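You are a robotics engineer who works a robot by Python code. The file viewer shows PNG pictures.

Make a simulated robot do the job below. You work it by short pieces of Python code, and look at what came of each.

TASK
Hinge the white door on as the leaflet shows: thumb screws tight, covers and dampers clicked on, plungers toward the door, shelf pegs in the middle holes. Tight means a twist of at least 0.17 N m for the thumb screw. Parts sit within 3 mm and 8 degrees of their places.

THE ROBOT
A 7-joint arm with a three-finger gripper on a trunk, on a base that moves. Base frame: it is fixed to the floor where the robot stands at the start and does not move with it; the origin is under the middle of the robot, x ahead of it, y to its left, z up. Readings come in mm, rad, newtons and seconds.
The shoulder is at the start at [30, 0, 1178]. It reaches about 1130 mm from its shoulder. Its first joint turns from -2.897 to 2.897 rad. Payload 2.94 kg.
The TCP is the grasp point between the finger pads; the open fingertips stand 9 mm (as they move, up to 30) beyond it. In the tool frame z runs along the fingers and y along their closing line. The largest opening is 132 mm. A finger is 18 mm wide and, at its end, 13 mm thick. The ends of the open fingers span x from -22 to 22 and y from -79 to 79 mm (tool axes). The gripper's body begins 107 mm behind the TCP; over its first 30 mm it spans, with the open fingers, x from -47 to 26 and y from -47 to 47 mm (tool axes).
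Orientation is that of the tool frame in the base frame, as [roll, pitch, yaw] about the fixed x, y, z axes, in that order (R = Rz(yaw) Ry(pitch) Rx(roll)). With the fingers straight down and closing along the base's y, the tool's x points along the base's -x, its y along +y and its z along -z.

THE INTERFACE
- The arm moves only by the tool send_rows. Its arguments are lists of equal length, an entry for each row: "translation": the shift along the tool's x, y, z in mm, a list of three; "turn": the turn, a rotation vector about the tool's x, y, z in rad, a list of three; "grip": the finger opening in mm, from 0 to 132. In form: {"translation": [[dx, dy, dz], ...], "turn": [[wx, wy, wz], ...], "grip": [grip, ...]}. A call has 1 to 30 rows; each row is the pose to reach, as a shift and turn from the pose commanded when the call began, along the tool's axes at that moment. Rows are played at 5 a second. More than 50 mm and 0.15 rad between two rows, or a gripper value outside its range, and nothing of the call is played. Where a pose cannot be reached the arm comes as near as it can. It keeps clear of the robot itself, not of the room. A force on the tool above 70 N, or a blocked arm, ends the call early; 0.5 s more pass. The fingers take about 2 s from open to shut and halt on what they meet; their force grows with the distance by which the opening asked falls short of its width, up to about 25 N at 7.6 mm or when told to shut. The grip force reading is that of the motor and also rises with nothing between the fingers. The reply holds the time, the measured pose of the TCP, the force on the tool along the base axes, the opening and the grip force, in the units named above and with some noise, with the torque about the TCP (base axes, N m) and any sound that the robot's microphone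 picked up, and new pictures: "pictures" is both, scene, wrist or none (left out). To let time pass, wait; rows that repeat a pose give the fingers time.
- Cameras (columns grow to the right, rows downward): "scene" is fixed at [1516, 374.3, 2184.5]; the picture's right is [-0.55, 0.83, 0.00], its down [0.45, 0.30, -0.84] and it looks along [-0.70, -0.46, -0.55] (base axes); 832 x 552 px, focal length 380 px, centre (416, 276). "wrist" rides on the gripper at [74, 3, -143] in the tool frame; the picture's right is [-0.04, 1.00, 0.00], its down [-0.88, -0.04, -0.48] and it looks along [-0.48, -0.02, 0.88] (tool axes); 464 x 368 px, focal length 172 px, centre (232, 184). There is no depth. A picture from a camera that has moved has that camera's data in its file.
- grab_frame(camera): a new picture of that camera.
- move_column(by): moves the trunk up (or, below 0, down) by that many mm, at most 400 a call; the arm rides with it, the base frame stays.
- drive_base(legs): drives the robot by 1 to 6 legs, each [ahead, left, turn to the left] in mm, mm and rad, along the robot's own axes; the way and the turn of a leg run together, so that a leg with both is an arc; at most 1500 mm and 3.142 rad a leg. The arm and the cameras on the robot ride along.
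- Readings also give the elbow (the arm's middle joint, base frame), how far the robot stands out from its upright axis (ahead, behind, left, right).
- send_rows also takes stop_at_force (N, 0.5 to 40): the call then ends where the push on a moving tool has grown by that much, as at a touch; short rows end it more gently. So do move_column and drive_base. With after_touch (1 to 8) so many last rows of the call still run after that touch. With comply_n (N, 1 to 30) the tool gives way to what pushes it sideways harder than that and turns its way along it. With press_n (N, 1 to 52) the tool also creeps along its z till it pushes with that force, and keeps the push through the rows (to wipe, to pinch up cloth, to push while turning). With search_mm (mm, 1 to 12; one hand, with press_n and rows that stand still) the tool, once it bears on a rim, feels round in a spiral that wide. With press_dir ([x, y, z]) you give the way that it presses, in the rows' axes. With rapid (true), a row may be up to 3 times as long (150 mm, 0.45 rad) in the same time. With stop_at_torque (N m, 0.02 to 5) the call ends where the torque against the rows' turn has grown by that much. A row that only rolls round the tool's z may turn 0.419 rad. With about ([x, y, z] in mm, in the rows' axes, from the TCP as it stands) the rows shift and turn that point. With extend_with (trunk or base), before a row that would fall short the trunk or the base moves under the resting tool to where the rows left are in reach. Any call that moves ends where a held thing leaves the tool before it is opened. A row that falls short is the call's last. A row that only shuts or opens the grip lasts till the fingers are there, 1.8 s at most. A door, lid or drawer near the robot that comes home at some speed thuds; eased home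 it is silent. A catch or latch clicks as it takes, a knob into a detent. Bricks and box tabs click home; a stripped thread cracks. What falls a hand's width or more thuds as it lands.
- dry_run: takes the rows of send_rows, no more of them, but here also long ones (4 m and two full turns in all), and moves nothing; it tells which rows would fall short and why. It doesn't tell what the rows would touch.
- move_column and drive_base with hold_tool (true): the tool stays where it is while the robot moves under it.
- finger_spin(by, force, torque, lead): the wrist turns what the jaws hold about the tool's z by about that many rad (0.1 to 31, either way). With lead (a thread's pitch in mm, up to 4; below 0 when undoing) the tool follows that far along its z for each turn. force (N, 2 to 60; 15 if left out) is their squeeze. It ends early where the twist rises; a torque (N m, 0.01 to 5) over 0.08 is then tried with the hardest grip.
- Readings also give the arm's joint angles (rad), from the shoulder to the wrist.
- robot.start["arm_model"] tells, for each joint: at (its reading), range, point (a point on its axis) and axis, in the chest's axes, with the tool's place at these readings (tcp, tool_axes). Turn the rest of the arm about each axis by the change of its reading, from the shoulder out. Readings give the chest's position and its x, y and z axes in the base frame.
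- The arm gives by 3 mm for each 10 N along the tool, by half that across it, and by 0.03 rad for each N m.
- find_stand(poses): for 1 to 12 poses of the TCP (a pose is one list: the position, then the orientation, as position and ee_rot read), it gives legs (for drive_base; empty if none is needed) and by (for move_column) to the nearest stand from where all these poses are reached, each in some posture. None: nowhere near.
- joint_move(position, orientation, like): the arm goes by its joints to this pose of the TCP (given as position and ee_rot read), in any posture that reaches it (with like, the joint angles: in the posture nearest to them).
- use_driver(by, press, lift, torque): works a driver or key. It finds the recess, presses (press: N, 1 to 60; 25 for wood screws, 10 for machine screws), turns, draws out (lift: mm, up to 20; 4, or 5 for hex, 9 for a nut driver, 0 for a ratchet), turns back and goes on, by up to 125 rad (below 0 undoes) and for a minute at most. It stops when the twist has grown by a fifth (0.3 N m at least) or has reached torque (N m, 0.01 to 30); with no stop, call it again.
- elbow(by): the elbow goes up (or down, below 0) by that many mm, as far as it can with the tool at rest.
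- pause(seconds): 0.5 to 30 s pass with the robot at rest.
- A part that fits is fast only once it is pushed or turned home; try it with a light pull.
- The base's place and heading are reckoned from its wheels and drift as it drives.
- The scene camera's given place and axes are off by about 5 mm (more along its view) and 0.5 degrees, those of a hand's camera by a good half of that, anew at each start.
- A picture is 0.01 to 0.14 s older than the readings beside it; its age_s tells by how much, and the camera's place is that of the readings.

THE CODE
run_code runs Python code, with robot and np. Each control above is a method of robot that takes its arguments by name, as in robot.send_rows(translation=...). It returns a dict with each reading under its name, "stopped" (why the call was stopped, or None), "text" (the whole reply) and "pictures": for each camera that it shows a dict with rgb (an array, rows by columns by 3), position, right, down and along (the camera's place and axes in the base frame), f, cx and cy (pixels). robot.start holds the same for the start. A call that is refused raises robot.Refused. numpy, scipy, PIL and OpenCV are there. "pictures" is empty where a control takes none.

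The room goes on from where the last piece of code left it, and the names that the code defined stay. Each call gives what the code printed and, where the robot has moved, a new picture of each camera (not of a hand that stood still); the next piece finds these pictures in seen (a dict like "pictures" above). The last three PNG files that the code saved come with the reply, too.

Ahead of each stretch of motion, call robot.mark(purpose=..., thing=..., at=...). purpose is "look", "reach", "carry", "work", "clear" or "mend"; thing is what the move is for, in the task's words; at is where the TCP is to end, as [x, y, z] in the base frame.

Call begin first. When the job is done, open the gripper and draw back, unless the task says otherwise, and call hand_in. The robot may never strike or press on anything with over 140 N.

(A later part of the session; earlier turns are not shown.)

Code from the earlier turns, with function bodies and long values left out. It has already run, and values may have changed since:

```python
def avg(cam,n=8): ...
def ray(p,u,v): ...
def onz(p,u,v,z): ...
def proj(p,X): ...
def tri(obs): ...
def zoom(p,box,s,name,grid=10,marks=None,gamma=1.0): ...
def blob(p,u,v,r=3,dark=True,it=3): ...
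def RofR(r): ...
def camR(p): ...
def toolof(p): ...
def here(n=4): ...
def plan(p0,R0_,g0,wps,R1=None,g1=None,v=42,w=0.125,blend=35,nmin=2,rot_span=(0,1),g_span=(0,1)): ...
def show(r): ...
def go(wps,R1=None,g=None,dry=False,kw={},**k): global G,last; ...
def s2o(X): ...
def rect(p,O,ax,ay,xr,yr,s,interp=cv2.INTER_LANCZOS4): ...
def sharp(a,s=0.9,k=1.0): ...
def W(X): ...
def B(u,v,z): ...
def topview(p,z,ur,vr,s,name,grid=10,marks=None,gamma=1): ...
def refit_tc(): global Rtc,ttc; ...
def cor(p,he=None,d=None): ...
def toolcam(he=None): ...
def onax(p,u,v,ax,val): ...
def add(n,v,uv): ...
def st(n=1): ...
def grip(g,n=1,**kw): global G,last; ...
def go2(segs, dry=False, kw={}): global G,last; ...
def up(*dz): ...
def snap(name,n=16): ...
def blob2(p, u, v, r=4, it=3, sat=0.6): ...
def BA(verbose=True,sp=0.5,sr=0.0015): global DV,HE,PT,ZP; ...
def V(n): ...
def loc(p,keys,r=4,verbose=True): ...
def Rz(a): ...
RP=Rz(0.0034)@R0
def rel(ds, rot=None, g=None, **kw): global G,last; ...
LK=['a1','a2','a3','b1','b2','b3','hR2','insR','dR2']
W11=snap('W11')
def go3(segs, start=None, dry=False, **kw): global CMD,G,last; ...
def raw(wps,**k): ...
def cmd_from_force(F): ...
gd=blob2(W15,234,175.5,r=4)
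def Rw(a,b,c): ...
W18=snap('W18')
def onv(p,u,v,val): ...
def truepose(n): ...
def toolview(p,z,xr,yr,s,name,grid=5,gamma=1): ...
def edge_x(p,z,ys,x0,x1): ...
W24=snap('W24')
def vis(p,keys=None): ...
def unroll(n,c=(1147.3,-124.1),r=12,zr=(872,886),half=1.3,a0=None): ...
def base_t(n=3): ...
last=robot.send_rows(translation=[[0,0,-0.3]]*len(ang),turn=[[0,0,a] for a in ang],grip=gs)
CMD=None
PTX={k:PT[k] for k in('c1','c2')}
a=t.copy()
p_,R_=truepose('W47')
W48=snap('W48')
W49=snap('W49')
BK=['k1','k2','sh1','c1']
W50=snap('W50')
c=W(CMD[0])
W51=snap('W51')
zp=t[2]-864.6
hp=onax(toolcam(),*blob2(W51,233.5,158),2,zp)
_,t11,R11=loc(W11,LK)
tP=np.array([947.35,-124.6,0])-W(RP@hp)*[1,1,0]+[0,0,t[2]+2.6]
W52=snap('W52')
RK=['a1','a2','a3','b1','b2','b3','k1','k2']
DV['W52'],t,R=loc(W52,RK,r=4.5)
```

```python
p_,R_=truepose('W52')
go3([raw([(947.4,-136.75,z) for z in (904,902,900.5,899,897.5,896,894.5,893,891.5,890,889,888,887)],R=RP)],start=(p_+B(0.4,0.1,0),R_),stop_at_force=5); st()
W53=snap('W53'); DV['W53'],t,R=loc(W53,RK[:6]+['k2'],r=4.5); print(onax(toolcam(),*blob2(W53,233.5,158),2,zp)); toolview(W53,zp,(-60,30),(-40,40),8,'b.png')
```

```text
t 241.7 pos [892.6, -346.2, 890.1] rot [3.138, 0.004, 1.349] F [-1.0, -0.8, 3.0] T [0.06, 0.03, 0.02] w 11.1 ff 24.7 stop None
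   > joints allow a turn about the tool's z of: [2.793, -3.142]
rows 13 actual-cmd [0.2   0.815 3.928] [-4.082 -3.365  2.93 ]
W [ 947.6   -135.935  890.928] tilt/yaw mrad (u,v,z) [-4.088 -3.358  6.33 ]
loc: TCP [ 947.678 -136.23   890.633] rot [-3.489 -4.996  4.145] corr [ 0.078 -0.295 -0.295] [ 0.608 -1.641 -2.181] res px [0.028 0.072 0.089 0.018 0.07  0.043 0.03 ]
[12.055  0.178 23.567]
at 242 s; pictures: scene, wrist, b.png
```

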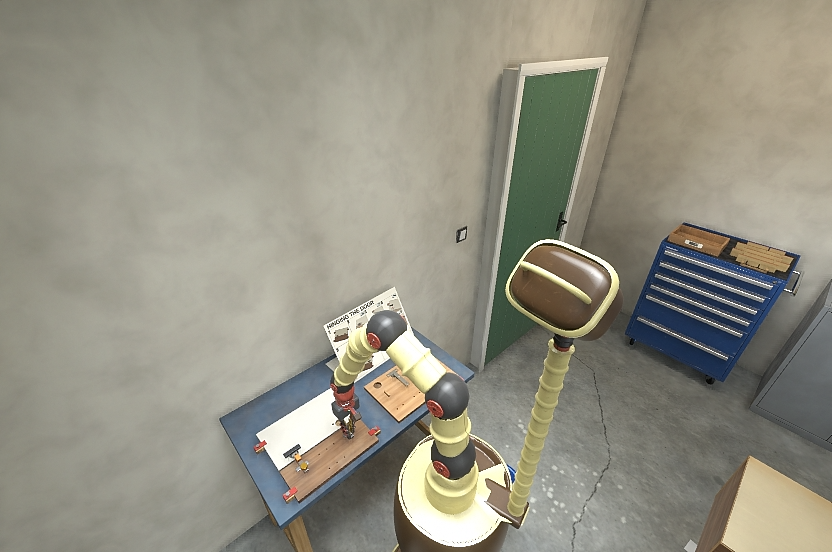

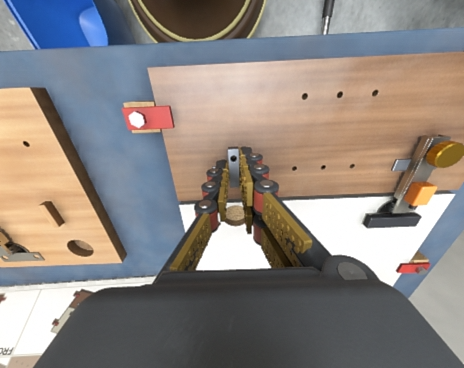

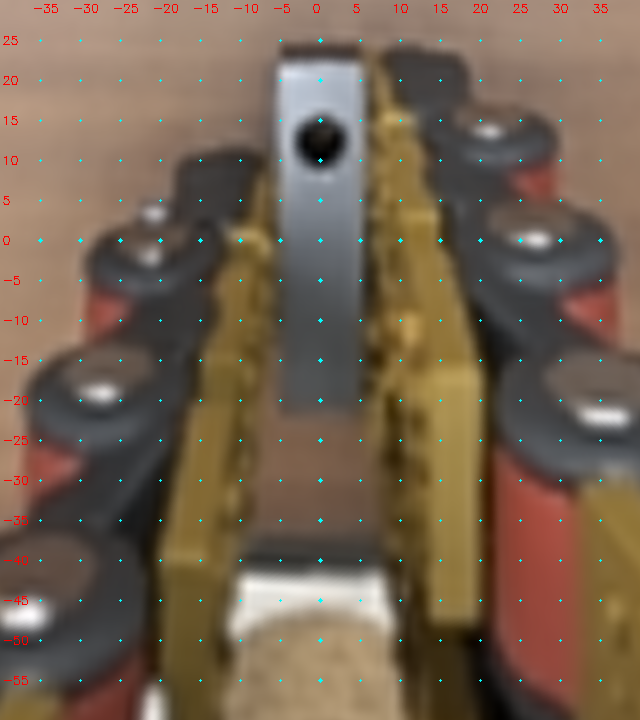

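```python
a=t.copy(); p_,R_=truepose('W53')
robot.mark(purpose='work',thing='mounting plate',at=B(*a).tolist())
go3([raw([a+[0,0,-3],a+[0,0,-4],a+[0,0,-4]])],start=(p_+[0.1,0.1,-1.0],R_)); st()
robot.mark(purpose='clear',thing='mounting plate',at=B(*(a+[0,0,15])).tolist())
go3([raw([a+[0,0,0]]),raw([a+[0,0,0]],g=24),raw([a+[0,0,5],a+[0,0,15]])])
W54=snap('W54'); DV['W54'],t,R=loc(W54,RK,r=4.5); print(W(onz(V('W54'),*blob2(W54,233.4,154.5),867.2)))
robot.mark(purpose='reach',thing='hinge',at=B(622.8,-222,889).tolist())
go3([dict(wps=[(925,-142,926),(660,-215,922),(622.8,-222,911)],R=RP,g=36,blend=30),raw([(622.8,-222,z) for z in(909,908)])],start=truepose('W54')); st()
W55=snap('W55'); zoom(W55,(0,0,464,280),4,'b.png',grid=20)
```

```text
t 242.4 pos [892.6, -346.3, 890.0] rot [3.138, 0.002, 1.349] F [-1.3, 1.2, 11.6] T [0.21, 0.02, 0.02] w 11.1 ff 25.3 stop None
   > joints allow a turn about the tool's z of: [2.793, -3.142]
rows 3 actual-cmd [ 0.881 -0.711  3.839] [ 2.772  0.383 -1.63 ]
W [ 948.559 -136.942  890.472] tilt/yaw mrad (u,v,z) [-0.72  -4.615  2.508]
t 244.2 pos [892.1, -346.8, 903.5] rot [3.138, 0.001, 1.349] F [0.2, -0.5, 0.2] T [0.0, 0.02, 0.02] w 24.2 ff 0.1 stop None
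   > joints allow a turn about the tool's z of: [2.793, -3.142]
rows 4 actual-cmd [ 0.627 -0.612 -3.798] [3.32  1.798 1.885]
loc: TCP [ 947.742 -136.274  903.031] rot [ 0.076 -3.321  4.271] corr [-0.563  0.569  1.196] [ 0.24  -0.113 -1.753] res px [0.134 0.082 0.028 0.047 0.148 0.059 0.13  0.154]
[ 947.941 -124.35   867.2  ]
t 247.9 pos [557.2, -355.9, 909.2] rot [-3.141, 0.001, 1.351] F [-0.4, -0.4, -0.2] T [-0.01, 0.02, -0.02] w 35.6 ff 0.1 stop None
   > joints allow a turn about the tool's z of: [3.316, -2.443]
rows 13 actual-cmd [0.202 1.355 0.872] [-1.803  1.558  2.627]
W [ 623.002 -220.645  908.872] tilt/yaw mrad (u,v,z) [-1.801  1.561  6.027]
at 248 s; pictures: scene, wrist, b.png
```

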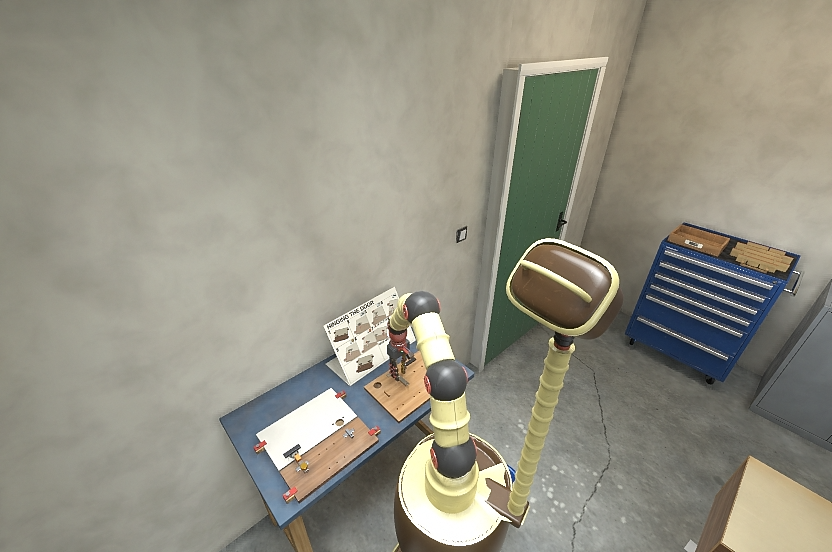

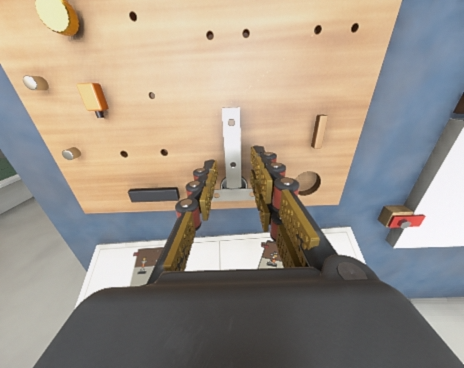

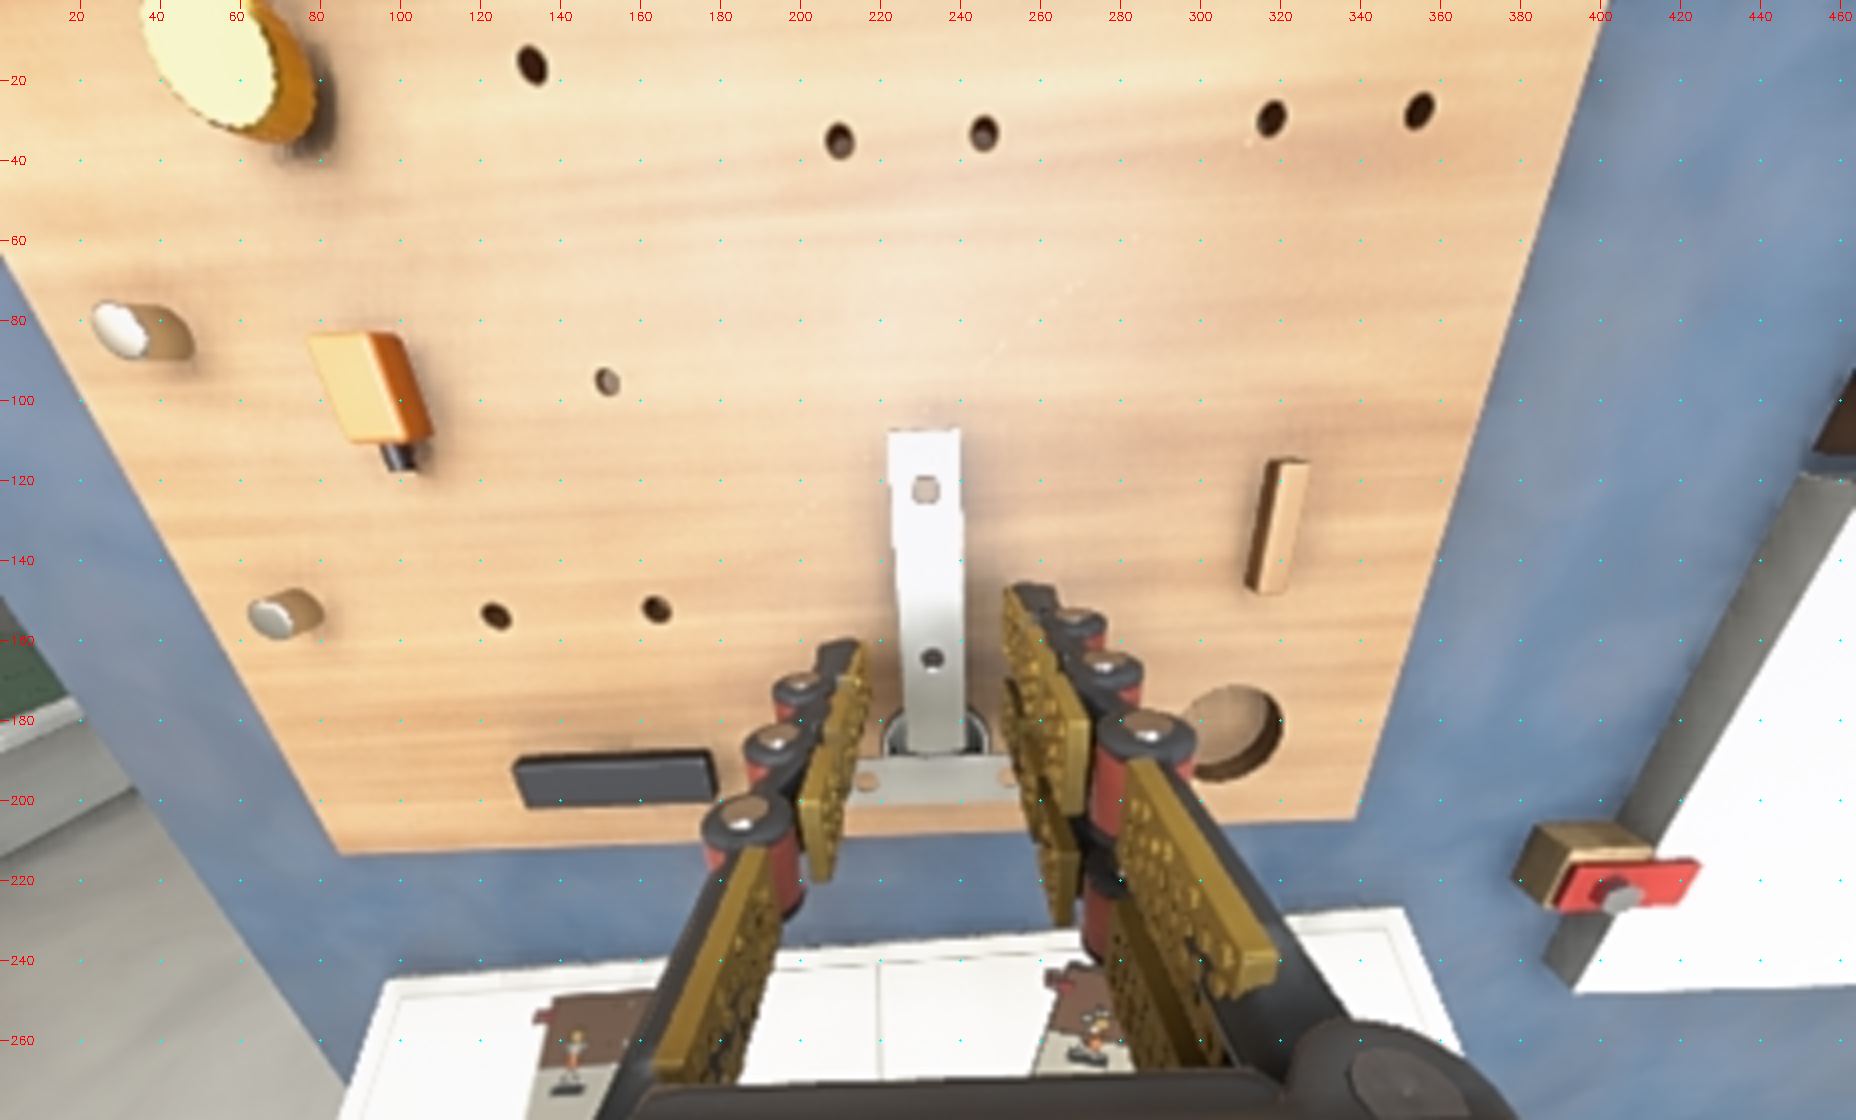

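```python
BK=['k1','k2','sh1','c1','c2','dh1']
DV['W55'],t,R=loc(W55,BK,r=6); q=V('W55')
for k,uv in(('k3',(209.8,35.3)),('k4',(246,33.3))): PT[k]=PTX[k]=W(onz(q,*blob2(W55,*uv,r=6),854.6)); print(PT[k])
print(W(onz(q,*blob2(W55,231.4,122.3,r=5),867.8)),W(onz(q,*blob2(W55,233,164.7),867.8)))
go3([dict(wps=[(622.5,-222,899),(622.5,-222,889.3)],R=RP,g=28,v=6,blend=3),raw([(622.5,-222,889)])],start=truepose('W55'),stop_at_force=4); st()
W56=snap('W56'); BK=['k1','k2','k3','k4','c1','c2','dh1']; DV['W56'],t,R=loc(W56,BK,r=6.5); toolview(W56,t[2]-867.8,(-50,60),(-40,40),8,'b.png')
```

```text
loc: TCP [ 623.432 -220.721  908.553] rot [-1.343  2.301  5.616] corr [ 0.431 -0.076 -0.319] [ 0.456  0.741 -0.412] res px [0.029 0.054 0.133 0.039 0.164 0.31 ]
[ 606.356 -103.917  854.6  ]
[ 638.354 -103.779  854.6  ]
[ 622.614 -176.157  867.8  ] [ 622.688 -222.118  867.8  ]
t 249.6 pos [555.9, -356.5, 890.5] rot [3.14, -0.002, 1.341] F [0.4, 0.2, -0.6] T [-0.03, 0.0, 0.04] w 29.9 ff 0.0 stop None
   > joints allow a turn about the tool's z of: [3.316, -2.443]
rows 7 actual-cmd [-0.859 -1.415  1.103] [ 1.702 -0.9   -7.215]
W [ 621.641 -223.415  890.103] tilt/yaw mrad (u,v,z) [ 1.701 -0.903 -3.815]
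loc: TCP [ 622.176 -223.488  889.378] rot [ 1.501 -0.502 -3.215] corr [ 0.535 -0.073 -0.725] [-0.199  0.4    0.6  ] res px [0.045 0.061 0.042 0.016 0.066 0.218 0.173]
at 250 s; pictures: scene, wrist, b.png
```

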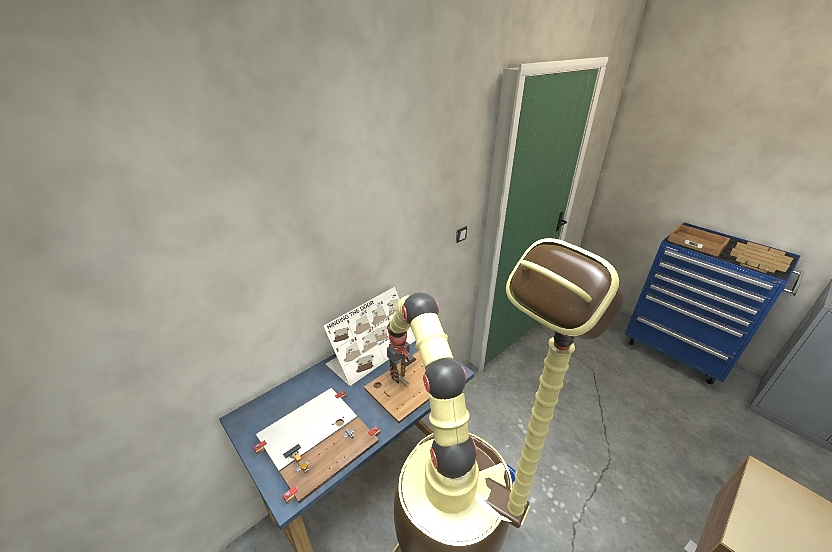

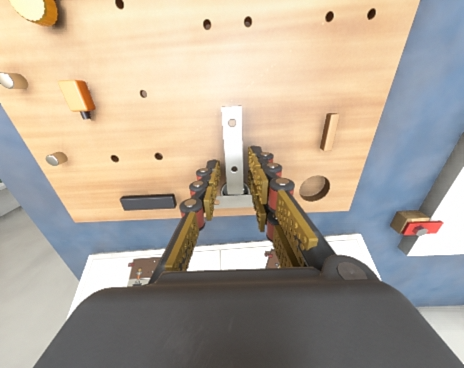

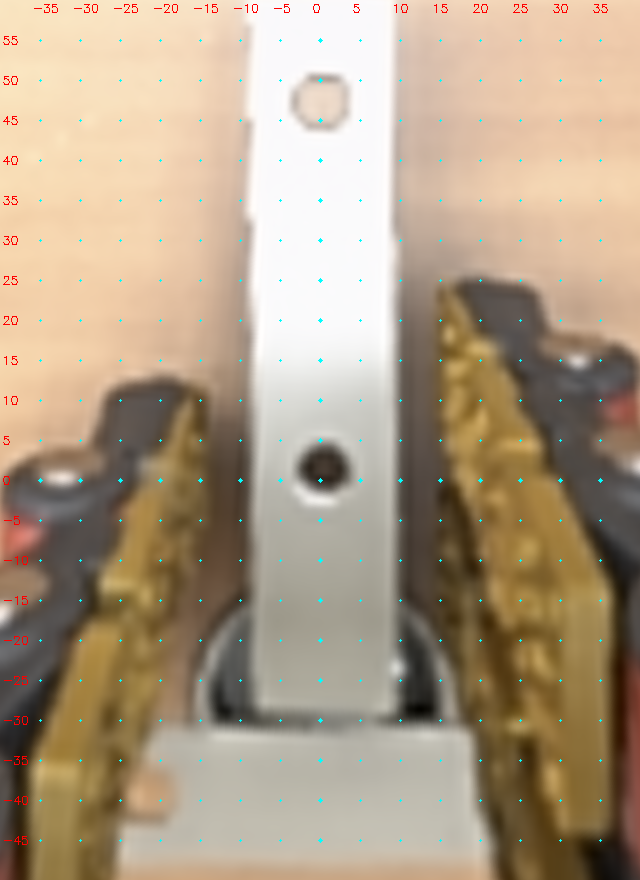

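```python
c=W(CMD[0])+[0.2,0,-0.6]; go3([raw([c]*3,g=0,R=Rw(0,0,8))])
assert 17<last['grip_width']<19
W57=snap('W57'); DV['W57'],t,R=loc(W57,BK,r=6.5); zh=t[2]-867.8
gd2=blob2(W57,*proj(toolcam(),[1.5,0,zh])); hd=onax(toolcam(),*gd2,2,zh); print(hd)
_,t18,R18=loc(W18,LK); ref=t18+W(R18@onax(toolcam(),*blob2(W18,*gd),2,18.3)); print('first hinge damper hole',ref)
RH=Rw(1,0,3)
tH=np.array([947.6,ref[1]-0.45,0])-W(RH@hd)*[1,1,0]+[0,0,t[2]+2.6]; print(tH)
robot.mark(purpose='carry',thing='hinge',at=B(*tH).tolist())
go3([raw([t+[0,0,z] for z in(3,8,15)]),dict(wps=[t+[0,0,40],(925,tH[1]-4,928),(tH[0],tH[1],912)],R=RH,blend=22),raw([(tH[0],tH[1],z) for z in(910,909,908.5)])],start=truepose('W57')); st()
W58=snap('W58'); DV['W58'],t,R=loc(W58,RK[:6],r=5); toolview(W58,zh,(-50,60),(-40,40),8,'b.png')
```

```text
t 250.4 pos [556.4, -356.4, 890.8] rot [3.14, -0.001, 1.352] F [-0.2, -0.4, -0.1] T [0.0, 0.02, -0.01] w 18.0 ff 10.7 stop None
   > mean force: [-0.24, 0.27, -0.18]
   > joints allow a turn about the tool's z of: [3.316, -2.443]
rows 3 actual-cmd [ 0.035 -1.712  2.26 ] [ 2.288 -1.126 -1.356]
loc: TCP [ 622.752 -223.286  889.555] rot [ 2.418 -1.076  6.124] corr [ 0.017  0.425 -1.105] [ 0.134  0.06  -0.52 ] res px [0.067 0.052 0.053 0.057 0.107 0.226 0.272]
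[ 0.896  0.149 21.755]
loc: TCP [1147.158 -165.064  890.094] rot [ 5.415 -2.823  0.36 ] corr [ 0.192 -0.427 -1.002] [-0.378 -0.48  -2.15 ] res px [0.027 0.028 0.024 0.029 0.085 0.059 0.067 0.051 0.047]
first hinge damper hole [1147.367 -170.026  871.768]
[ 947.454 -171.394  892.155]
t 254.8 pos [884.4, -379.3, 907.1] rot [3.141, 0.001, 1.349] F [0.0, -0.4, -0.7] T [0.03, -0.01, 0.0] w 18.0 ff 24.6 stop None
   > joints allow a turn about the tool's z of: [2.793, -3.142]
rows 17 actual-cmd [-0.373 -0.609 -0.305] [-0.493  0.073  2.113]
W [ 947.081 -172.004  908.195] tilt/yaw mrad (u,v,z) [0.507 0.075 5.113]
loc: TCP [ 947.195 -171.724  908.506] rot [0.479 0.121 4.721] corr [0.114 0.279 0.31 ] [-0.027  0.045 -0.392] res px [0.03  0.027 0.056 0.071 0.081 0.105]
at 255 s; pictures: scene, wrist, b.png
```

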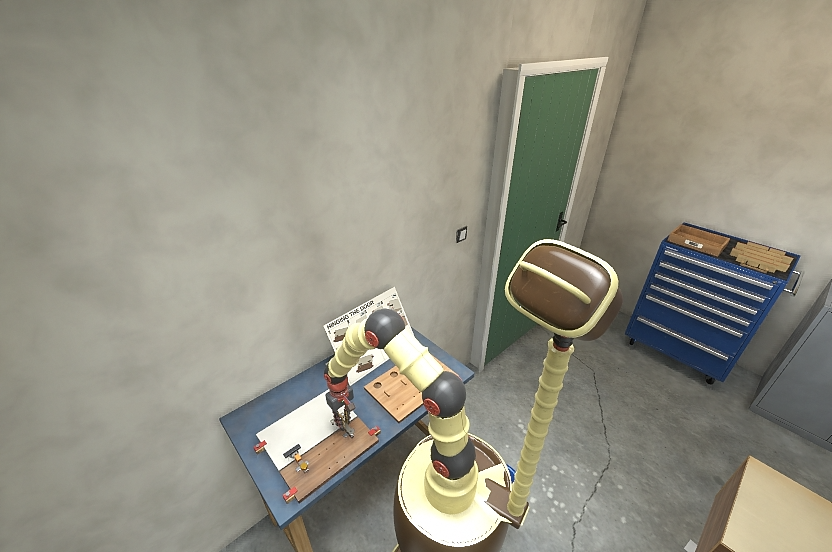

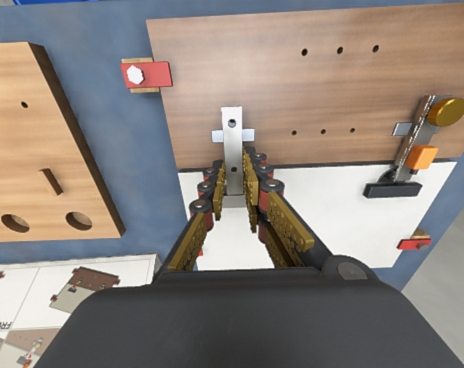

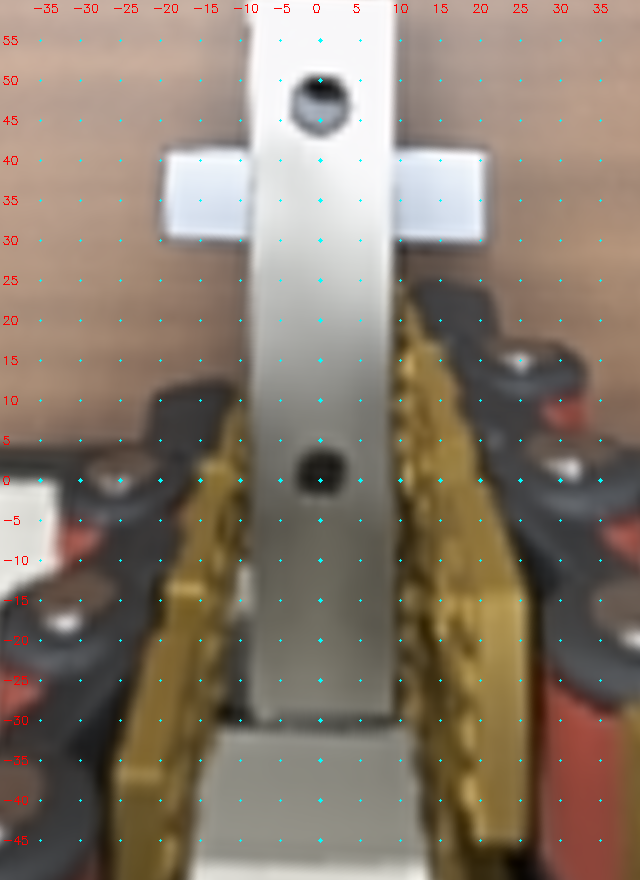

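```python
go3([raw([(947.5,-171.3,z) for z in (907,905,903.5,902,900.5,899,897,895,893.5,892,890.5,889.5,888.5)],R=RH)],start=truepose('W58'),stop_at_force=5); st()
W59=snap('W59'); DV['W59'],t,R=loc(W59,RK[:6],r=5); toolview(W59,zh,(-50,60),(-40,40),8,'b.png')
```

```text
t 257.9 pos [884.5, -379.8, 892.7] rot [3.141, 0.001, 1.349] F [0.7, 0.9, -1.8] T [0.04, -0.04, 0.02] w 18.0 ff 24.7 stop stopped in row 13: the force on the tool changed by as much as was asked; the commanded pose now lies on the row's line, as far along as the tool got
   > joints allow a turn about the tool's z of: [2.793, -3.142]
   > stopped in row 13: the force on the tool changed by as much as was asked; the commanded pose now lies on the row's line, as far along as the tool got
W [ 946.415 -171.72   891.858] tilt/yaw mrad (u,v,z) [-0.304  0.847  4.396]
loc: TCP [ 946.953 -171.823  892.183] rot [-0.239  0.306  5.106] corr [ 0.538 -0.103  0.325] [ 0.066 -0.541  0.71 ] res px [0.052 0.052 0.055 0.048 0.072 0.029]
at 258 s; pictures: scene, wrist, b.png
```

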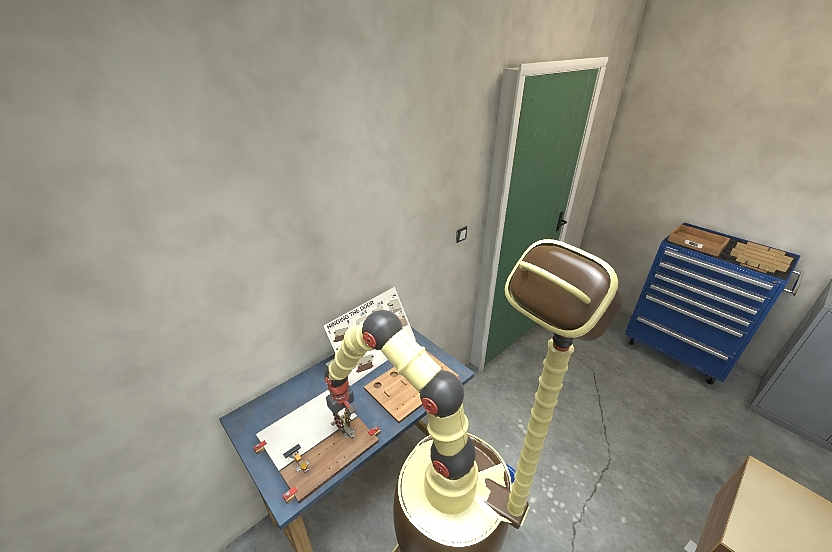

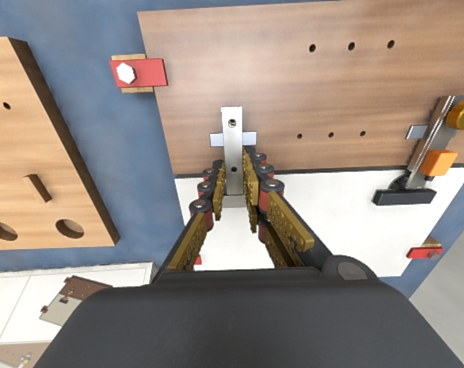

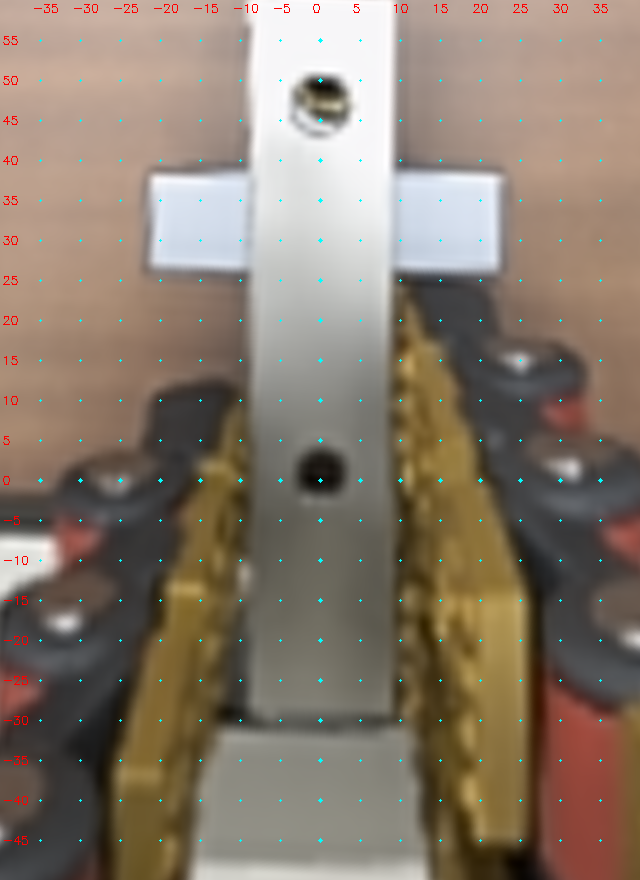

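```python
a=t.copy()
robot.mark(purpose='clear',thing='hinge',at=B(*(a+[0,0,22])).tolist())
go3([raw([a+[0.3,0.3,0]],g=30),raw([a+[0,0,6]],g=38),raw([a+[0,0,15]],g=55),raw([a+[0,0,22]],g=80)],start=truepose('W59'))
W60=snap('W60'); DV['W60'],t,R=loc(W60,['a3','b1','b2','b3','k2'],r=5); q=V('W60')
FL=[W(onz(q,*blob2(W60,*proj(q,B(u,-218.4,858.9)),r=4),858.9)) for u in(923.6,971.6)]; print(FL)
PT['RD']=PTX['RD']=W(onz(q,*blob2(W60,*proj(q,B(947.4,-170.5,870.4))),870.4)); print(PT['RD'])
topview(q,858.9,(905,990),(-240,-100),6,'a.png')
robot.mark(purpose='reach',thing='cover',at=B(518.1,-264.1,885.5).tolist())
go3([dict(wps=[(915,-180,924),(560,-258,921),(518.1,-264.1,908)],R=RP,g=80,blend=30),raw([(518.1,-264.1,z) for z in(905.5,904.5)])],start=truepose('W60')); st()
W61=snap('W61'); DV['W61'],t,R=loc(W61,['c1','c2','dh1'],r=6); topview(V('W61'),862.7,(470,570),(-290,-190),8,'b.png',grid=5)
```

```text
t 259.9 pos [882.9, -380.3, 912.8] rot [-3.14, 0.001, 1.341] F [0.0, -0.1, -0.1] T [-0.02, 0.0, 0.02] w 80.4 ff 0.1 stop None
   > joints allow a turn about the tool's z of: [2.793, -3.142]
rows 4 actual-cmd [-0.691  0.634  0.239] [-0.889  1.072 -8.097]
loc: TCP [ 946.276 -171.772  913.427] rot [-1.852  0.787 -2.476] corr [ 0.015 -0.583 -0.995] [-0.729 -0.593  0.516] res px [0.025 0.078 0.049 0.041 0.03 ]
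[array([ 923.84 , -218.161,  858.9  ]), array([ 971.656, -218.297,  858.9  ])]
[ 947.588 -170.201  870.4  ]
t 263.8 pos [446.7, -374.6, 904.2] rot [3.138, 0.004, 1.352] F [-0.3, 1.2, -0.3] T [0.05, -0.01, -0.03] w 80.4 ff 0.1 stop None
   > joints allow a turn about the tool's z of: [3.491, -2.443]
rows 16 actual-cmd [ 0.564 -0.462 -0.731] [-0.54  -1.281  2.923]
W [ 518.664 -264.562  903.769] tilt/yaw mrad (u,v,z) [-0.543 -1.28   6.323]
loc: TCP [ 519.042 -264.401  902.077] rot [-1.669 -1.207  6.961] corr [ 0.378  0.16  -1.693] [-1.128  0.07   0.638] res px [0.066 0.286 0.153]
at 264 s; pictures: scene, wrist, a.png, b.png
```

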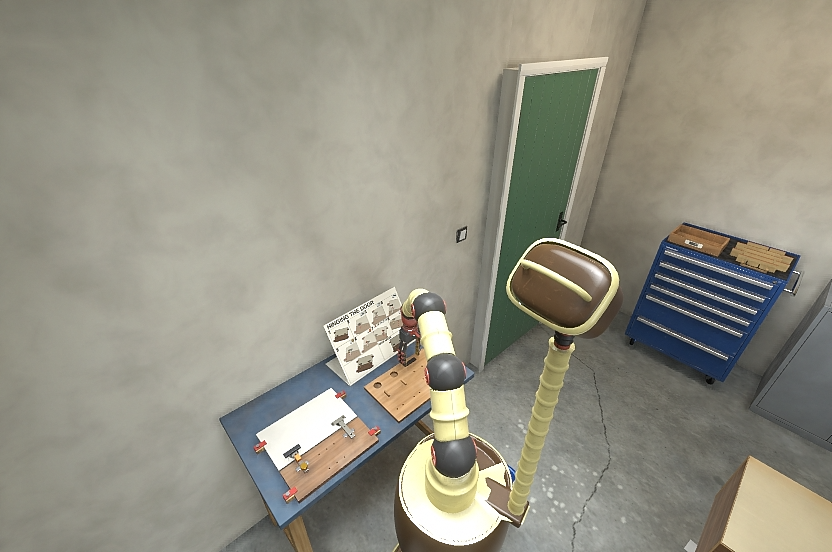

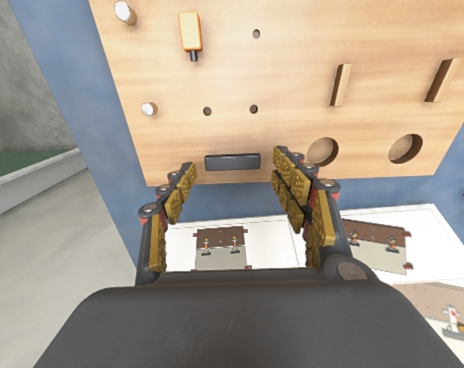

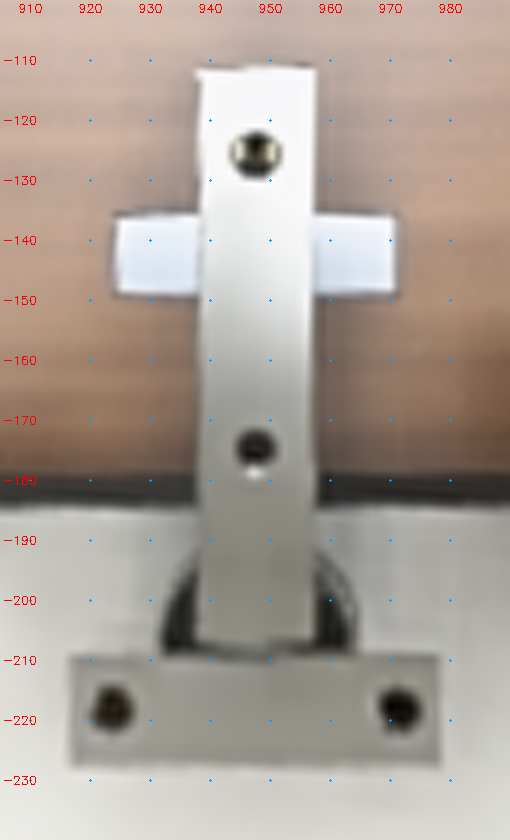

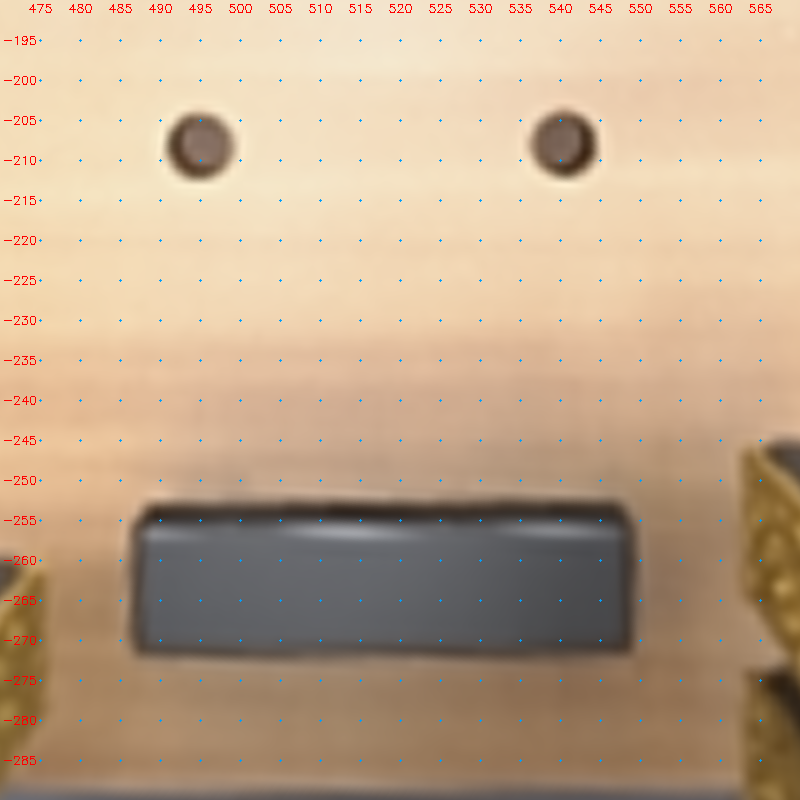

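```python
p_,R_=truepose('W61')
go3([dict(wps=[(517.8,-264,895),(517.8,-264,885.5)],R=RP,g=73,v=6,blend=4),raw([(517.8,-264,885.2)])],start=(p_+[0,0,1.2],R_),stop_at_force=4); st()
W62=snap('W62'); DV['W62'],t,R=loc(W62,['c1','c2','dh1'],r=6); toolview(W62,22.3,(-30,30),(-50,50),12,'a.png'); print(edge_x(W62,22.8,np.arange(-26,27,4),-12,-4))
```

```text
t 265.4 pos [445.0, -373.7, 886.3] rot [3.137, 0.0, 1.35] F [0.0, 0.2, 0.6] T [-0.01, 0.02, 0.01] w 73.3 ff 0.0 stop None
   > joints allow a turn about the tool's z of: [3.491, -2.443]
rows 7 actual-cmd [ 1.009 -1.861  1.231] [ 1.194 -4.832  4.302]
W [ 518.809 -265.861  886.431] tilt/yaw mrad (u,v,z) [ 1.186 -4.835  7.702]
loc: TCP [ 517.293 -263.988  884.284] rot [ 0.02  -4.274  8.801] corr [-1.517  1.873 -2.146] [-1.171  0.555  1.097] res px [0.159 0.327 0.151]
[-0.002 -8.818]
at 265 s; pictures: scene, wrist, a.png
```

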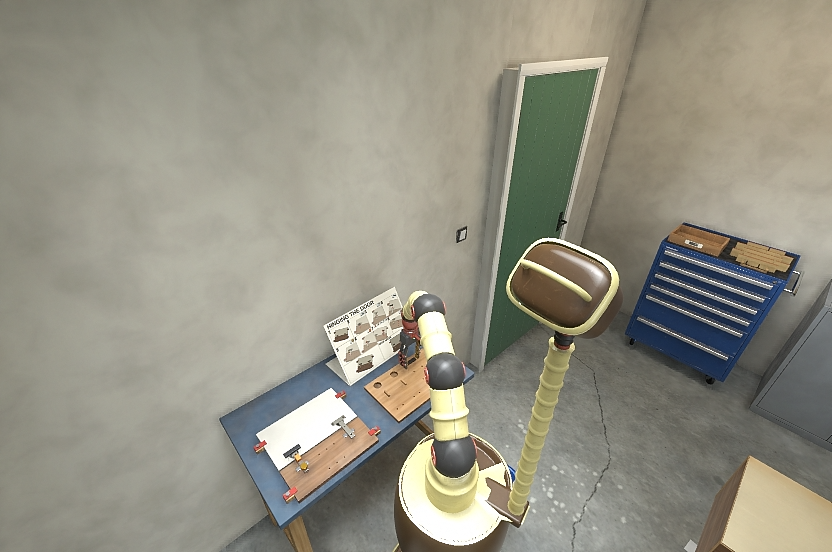

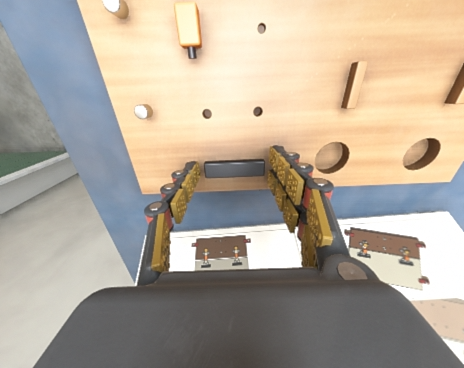

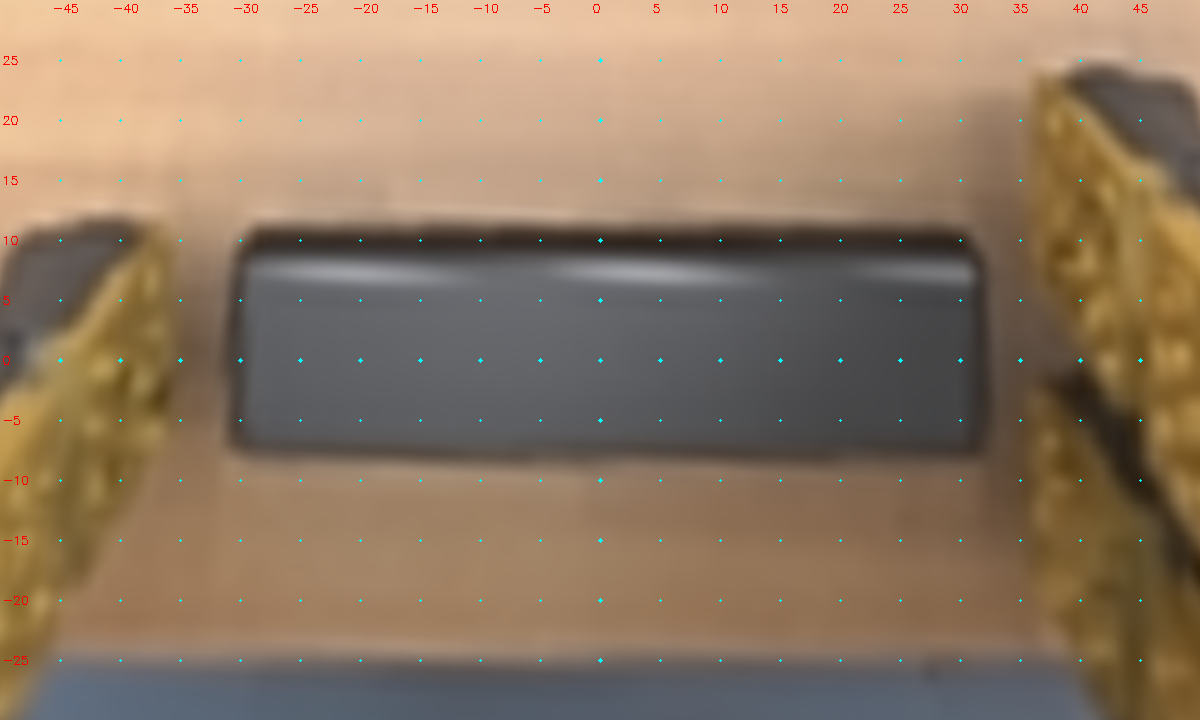

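```python
c=W(CMD[0])+[0.3,0,0.3]
go3([raw([c],g=66),raw([c]*2,g=0)]); st()
assert 63<last['grip_width']<65
W63=snap('W63'); DV['W63'],t,R=loc(W63,['c1','c2','dh1'],r=6); print(edge_x(W63,22.8,np.arange(-26,27,4),-12,-4))
tC=np.array([947.7,-218.8,890]); RC=Rw(-1,-1,6)
robot.mark(purpose='carry',thing='cover',at=B(*tC).tolist())
p_,R_=truepose('W63'); p_=p_+[0,0,1]; c=W(p_)
go3([raw([c+[0,0,z] for z in(3,8,15)]),dict(wps=[c+[0,0,42],(925,-221,930),(tC[0],tC[1],911)],R=RC,blend=22),raw([(tC[0],tC[1],z) for z in(909,908,907.5)])],start=(p_,R_)); st()
W64=snap('W64'); DV['W64'],t,R=loc(W64,['a1','a2','a3','RD'],r=5); toolview(W64,22.3,(-30,60),(-50,50),10,'a.png'); print(edge_x(W64,22.8,np.arange(-26,27,4),-12,-4))
loc(W24,['a1','a2','a3','hR2','dR1','dR2','LD'],r=5)
```

```text
t 267.2 pos [445.1, -373.4, 886.3] rot [3.136, -0.002, 1.342] F [0.3, 0.6, -0.1] T [0.04, 0.02, 0.02] w 63.3 ff 25.1 stop None
   > mean force: [-0.22, 0.18, 0.02]
   > joints allow a turn about the tool's z of: [3.491, -2.443]
rows 3 actual-cmd [-0.366  0.781  1.138] [ 1.116 -3.723 -5.42 ]
W [ 517.734 -263.219  886.638] tilt/yaw mrad (u,v,z) [ 1.11  -3.725 -2.02 ]
loc: TCP [ 517.336 -263.705  884.512] rot [-0.476 -3.276 -0.706] corr [-0.398 -0.486 -2.127] [-1.588  0.45   1.312] res px [0.132 0.333 0.171]
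[ 0.005 -8.468]
t 272.3 pos [875.7, -425.9, 908.6] rot [-3.137, -0.001, 1.35] F [0.5, -1.4, 0.6] T [0.03, 0.01, -0.02] w 63.3 ff 24.5 stop None
   > joints allow a turn about the tool's z of: [2.793, -3.142]
rows 20 actual-cmd [1.56  2.072 1.291] [0.397 4.978 1.083]
W [ 949.26  -216.728  908.791] tilt/yaw mrad (u,v,z) [-0.588  3.976  7.085]
loc: TCP [ 948.956 -217.869  908.657] rot [-1.003  4.033  7.434] corr [-0.304 -1.142 -0.134] [-0.414  0.056  0.349] res px [0.143 0.02  0.039 0.065]
[ 0.001 -8.254]
loc: TCP [1147.631 -218.432  889.788] rot [-1.841  2.774  9.003] corr [-0.801  0.176  0.14 ] [-0.392  0.906 -0.541] res px [0.028 0.062 0.117 0.062 0.048 0.013 0.125]
at 272 s; pictures: scene, wrist, a.png
```

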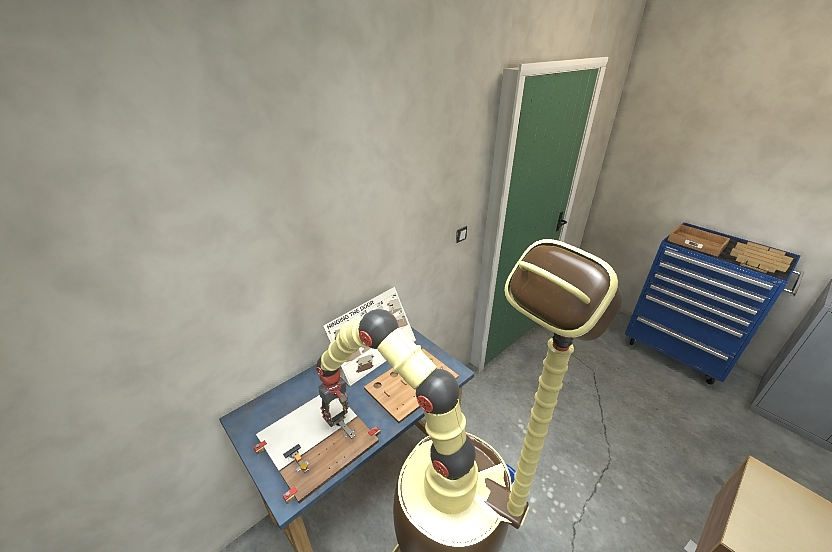

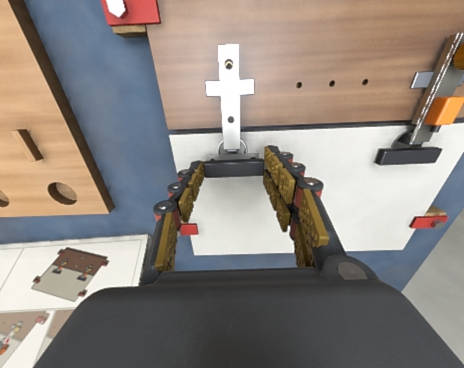

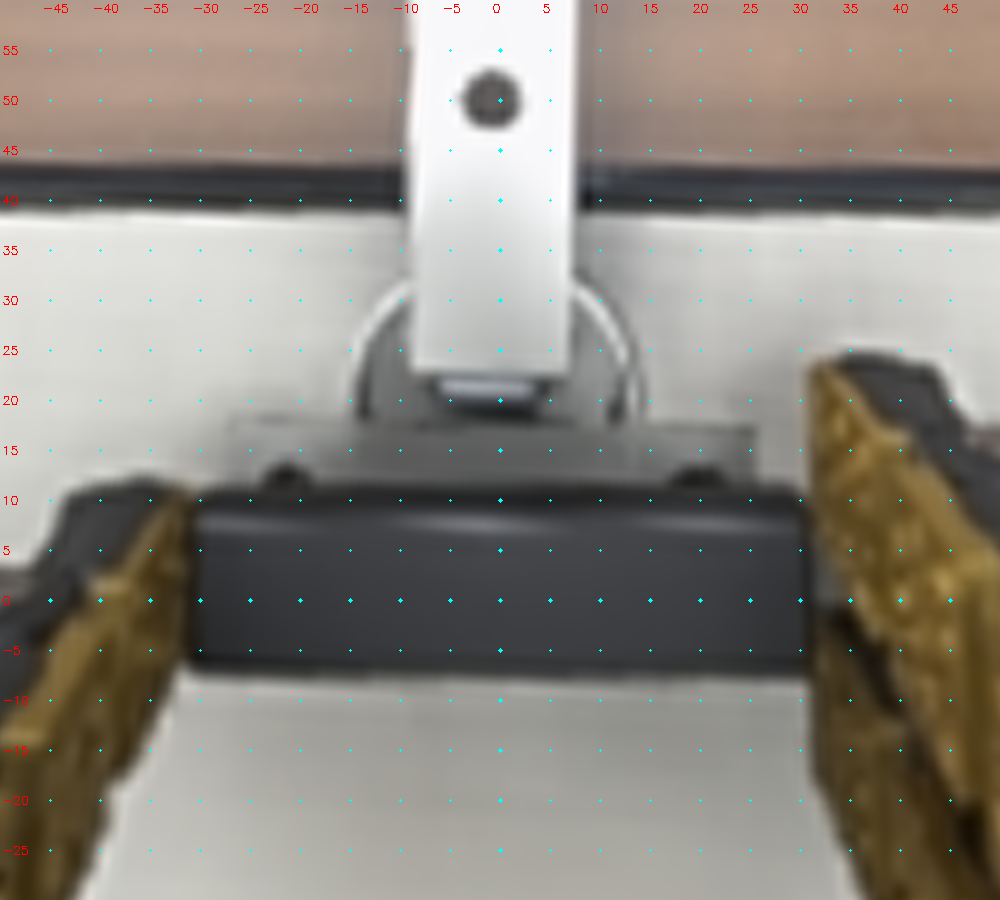

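```python
p_,R_=truepose('W64')
go3([raw([(947.75,-219,z) for z in (906.5,904.5,902.5,901,899.5,898,896.5,895,893.5,892,890.5,889,888,887)],R=Rw(-1,1,5))],start=(p_+B(-0.2,-0.1,0),R_),stop_at_force=5); st()
W65=snap('W65'); DV['W65'],t,R=loc(W65,['a1','a2','a3','RD'],r=5); toolview(W65,22.3,(-30,60),(-50,50),10,'a.png'); print(edge_x(W65,22.8,np.arange(-26,27,4),-12,-4))
```

```text
t 275.4 pos [873.8, -426.0, 890.7] rot [3.139, -0.002, 1.35] F [2.0, -0.2, -1.3] T [-0.01, -0.05, 0.03] w 63.3 ff 24.7 stop stopped in row 13: the force on the tool changed by as much as was asked; the commanded pose now lies on the row's line, as far along as the tool got
   > joints allow a turn about the tool's z of: [2.793, -3.142]
   > heard: snap
   > stopped in row 13: the force on the tool changed by as much as was asked; the commanded pose now lies on the row's line, as far along as the tool got
W [ 947.479 -218.721  889.808] tilt/yaw mrad (u,v,z) [ 0.175 -3.826  7.135]
loc: TCP [ 947.837 -218.608  889.848] rot [ 0.041 -4.869  5.899] corr [0.358 0.113 0.04 ] [-0.127 -1.043 -1.237] res px [0.106 0.138 0.084 0.11 ]
[ 0.001 -8.321]
at 275 s; pictures: scene, wrist, a.png
```

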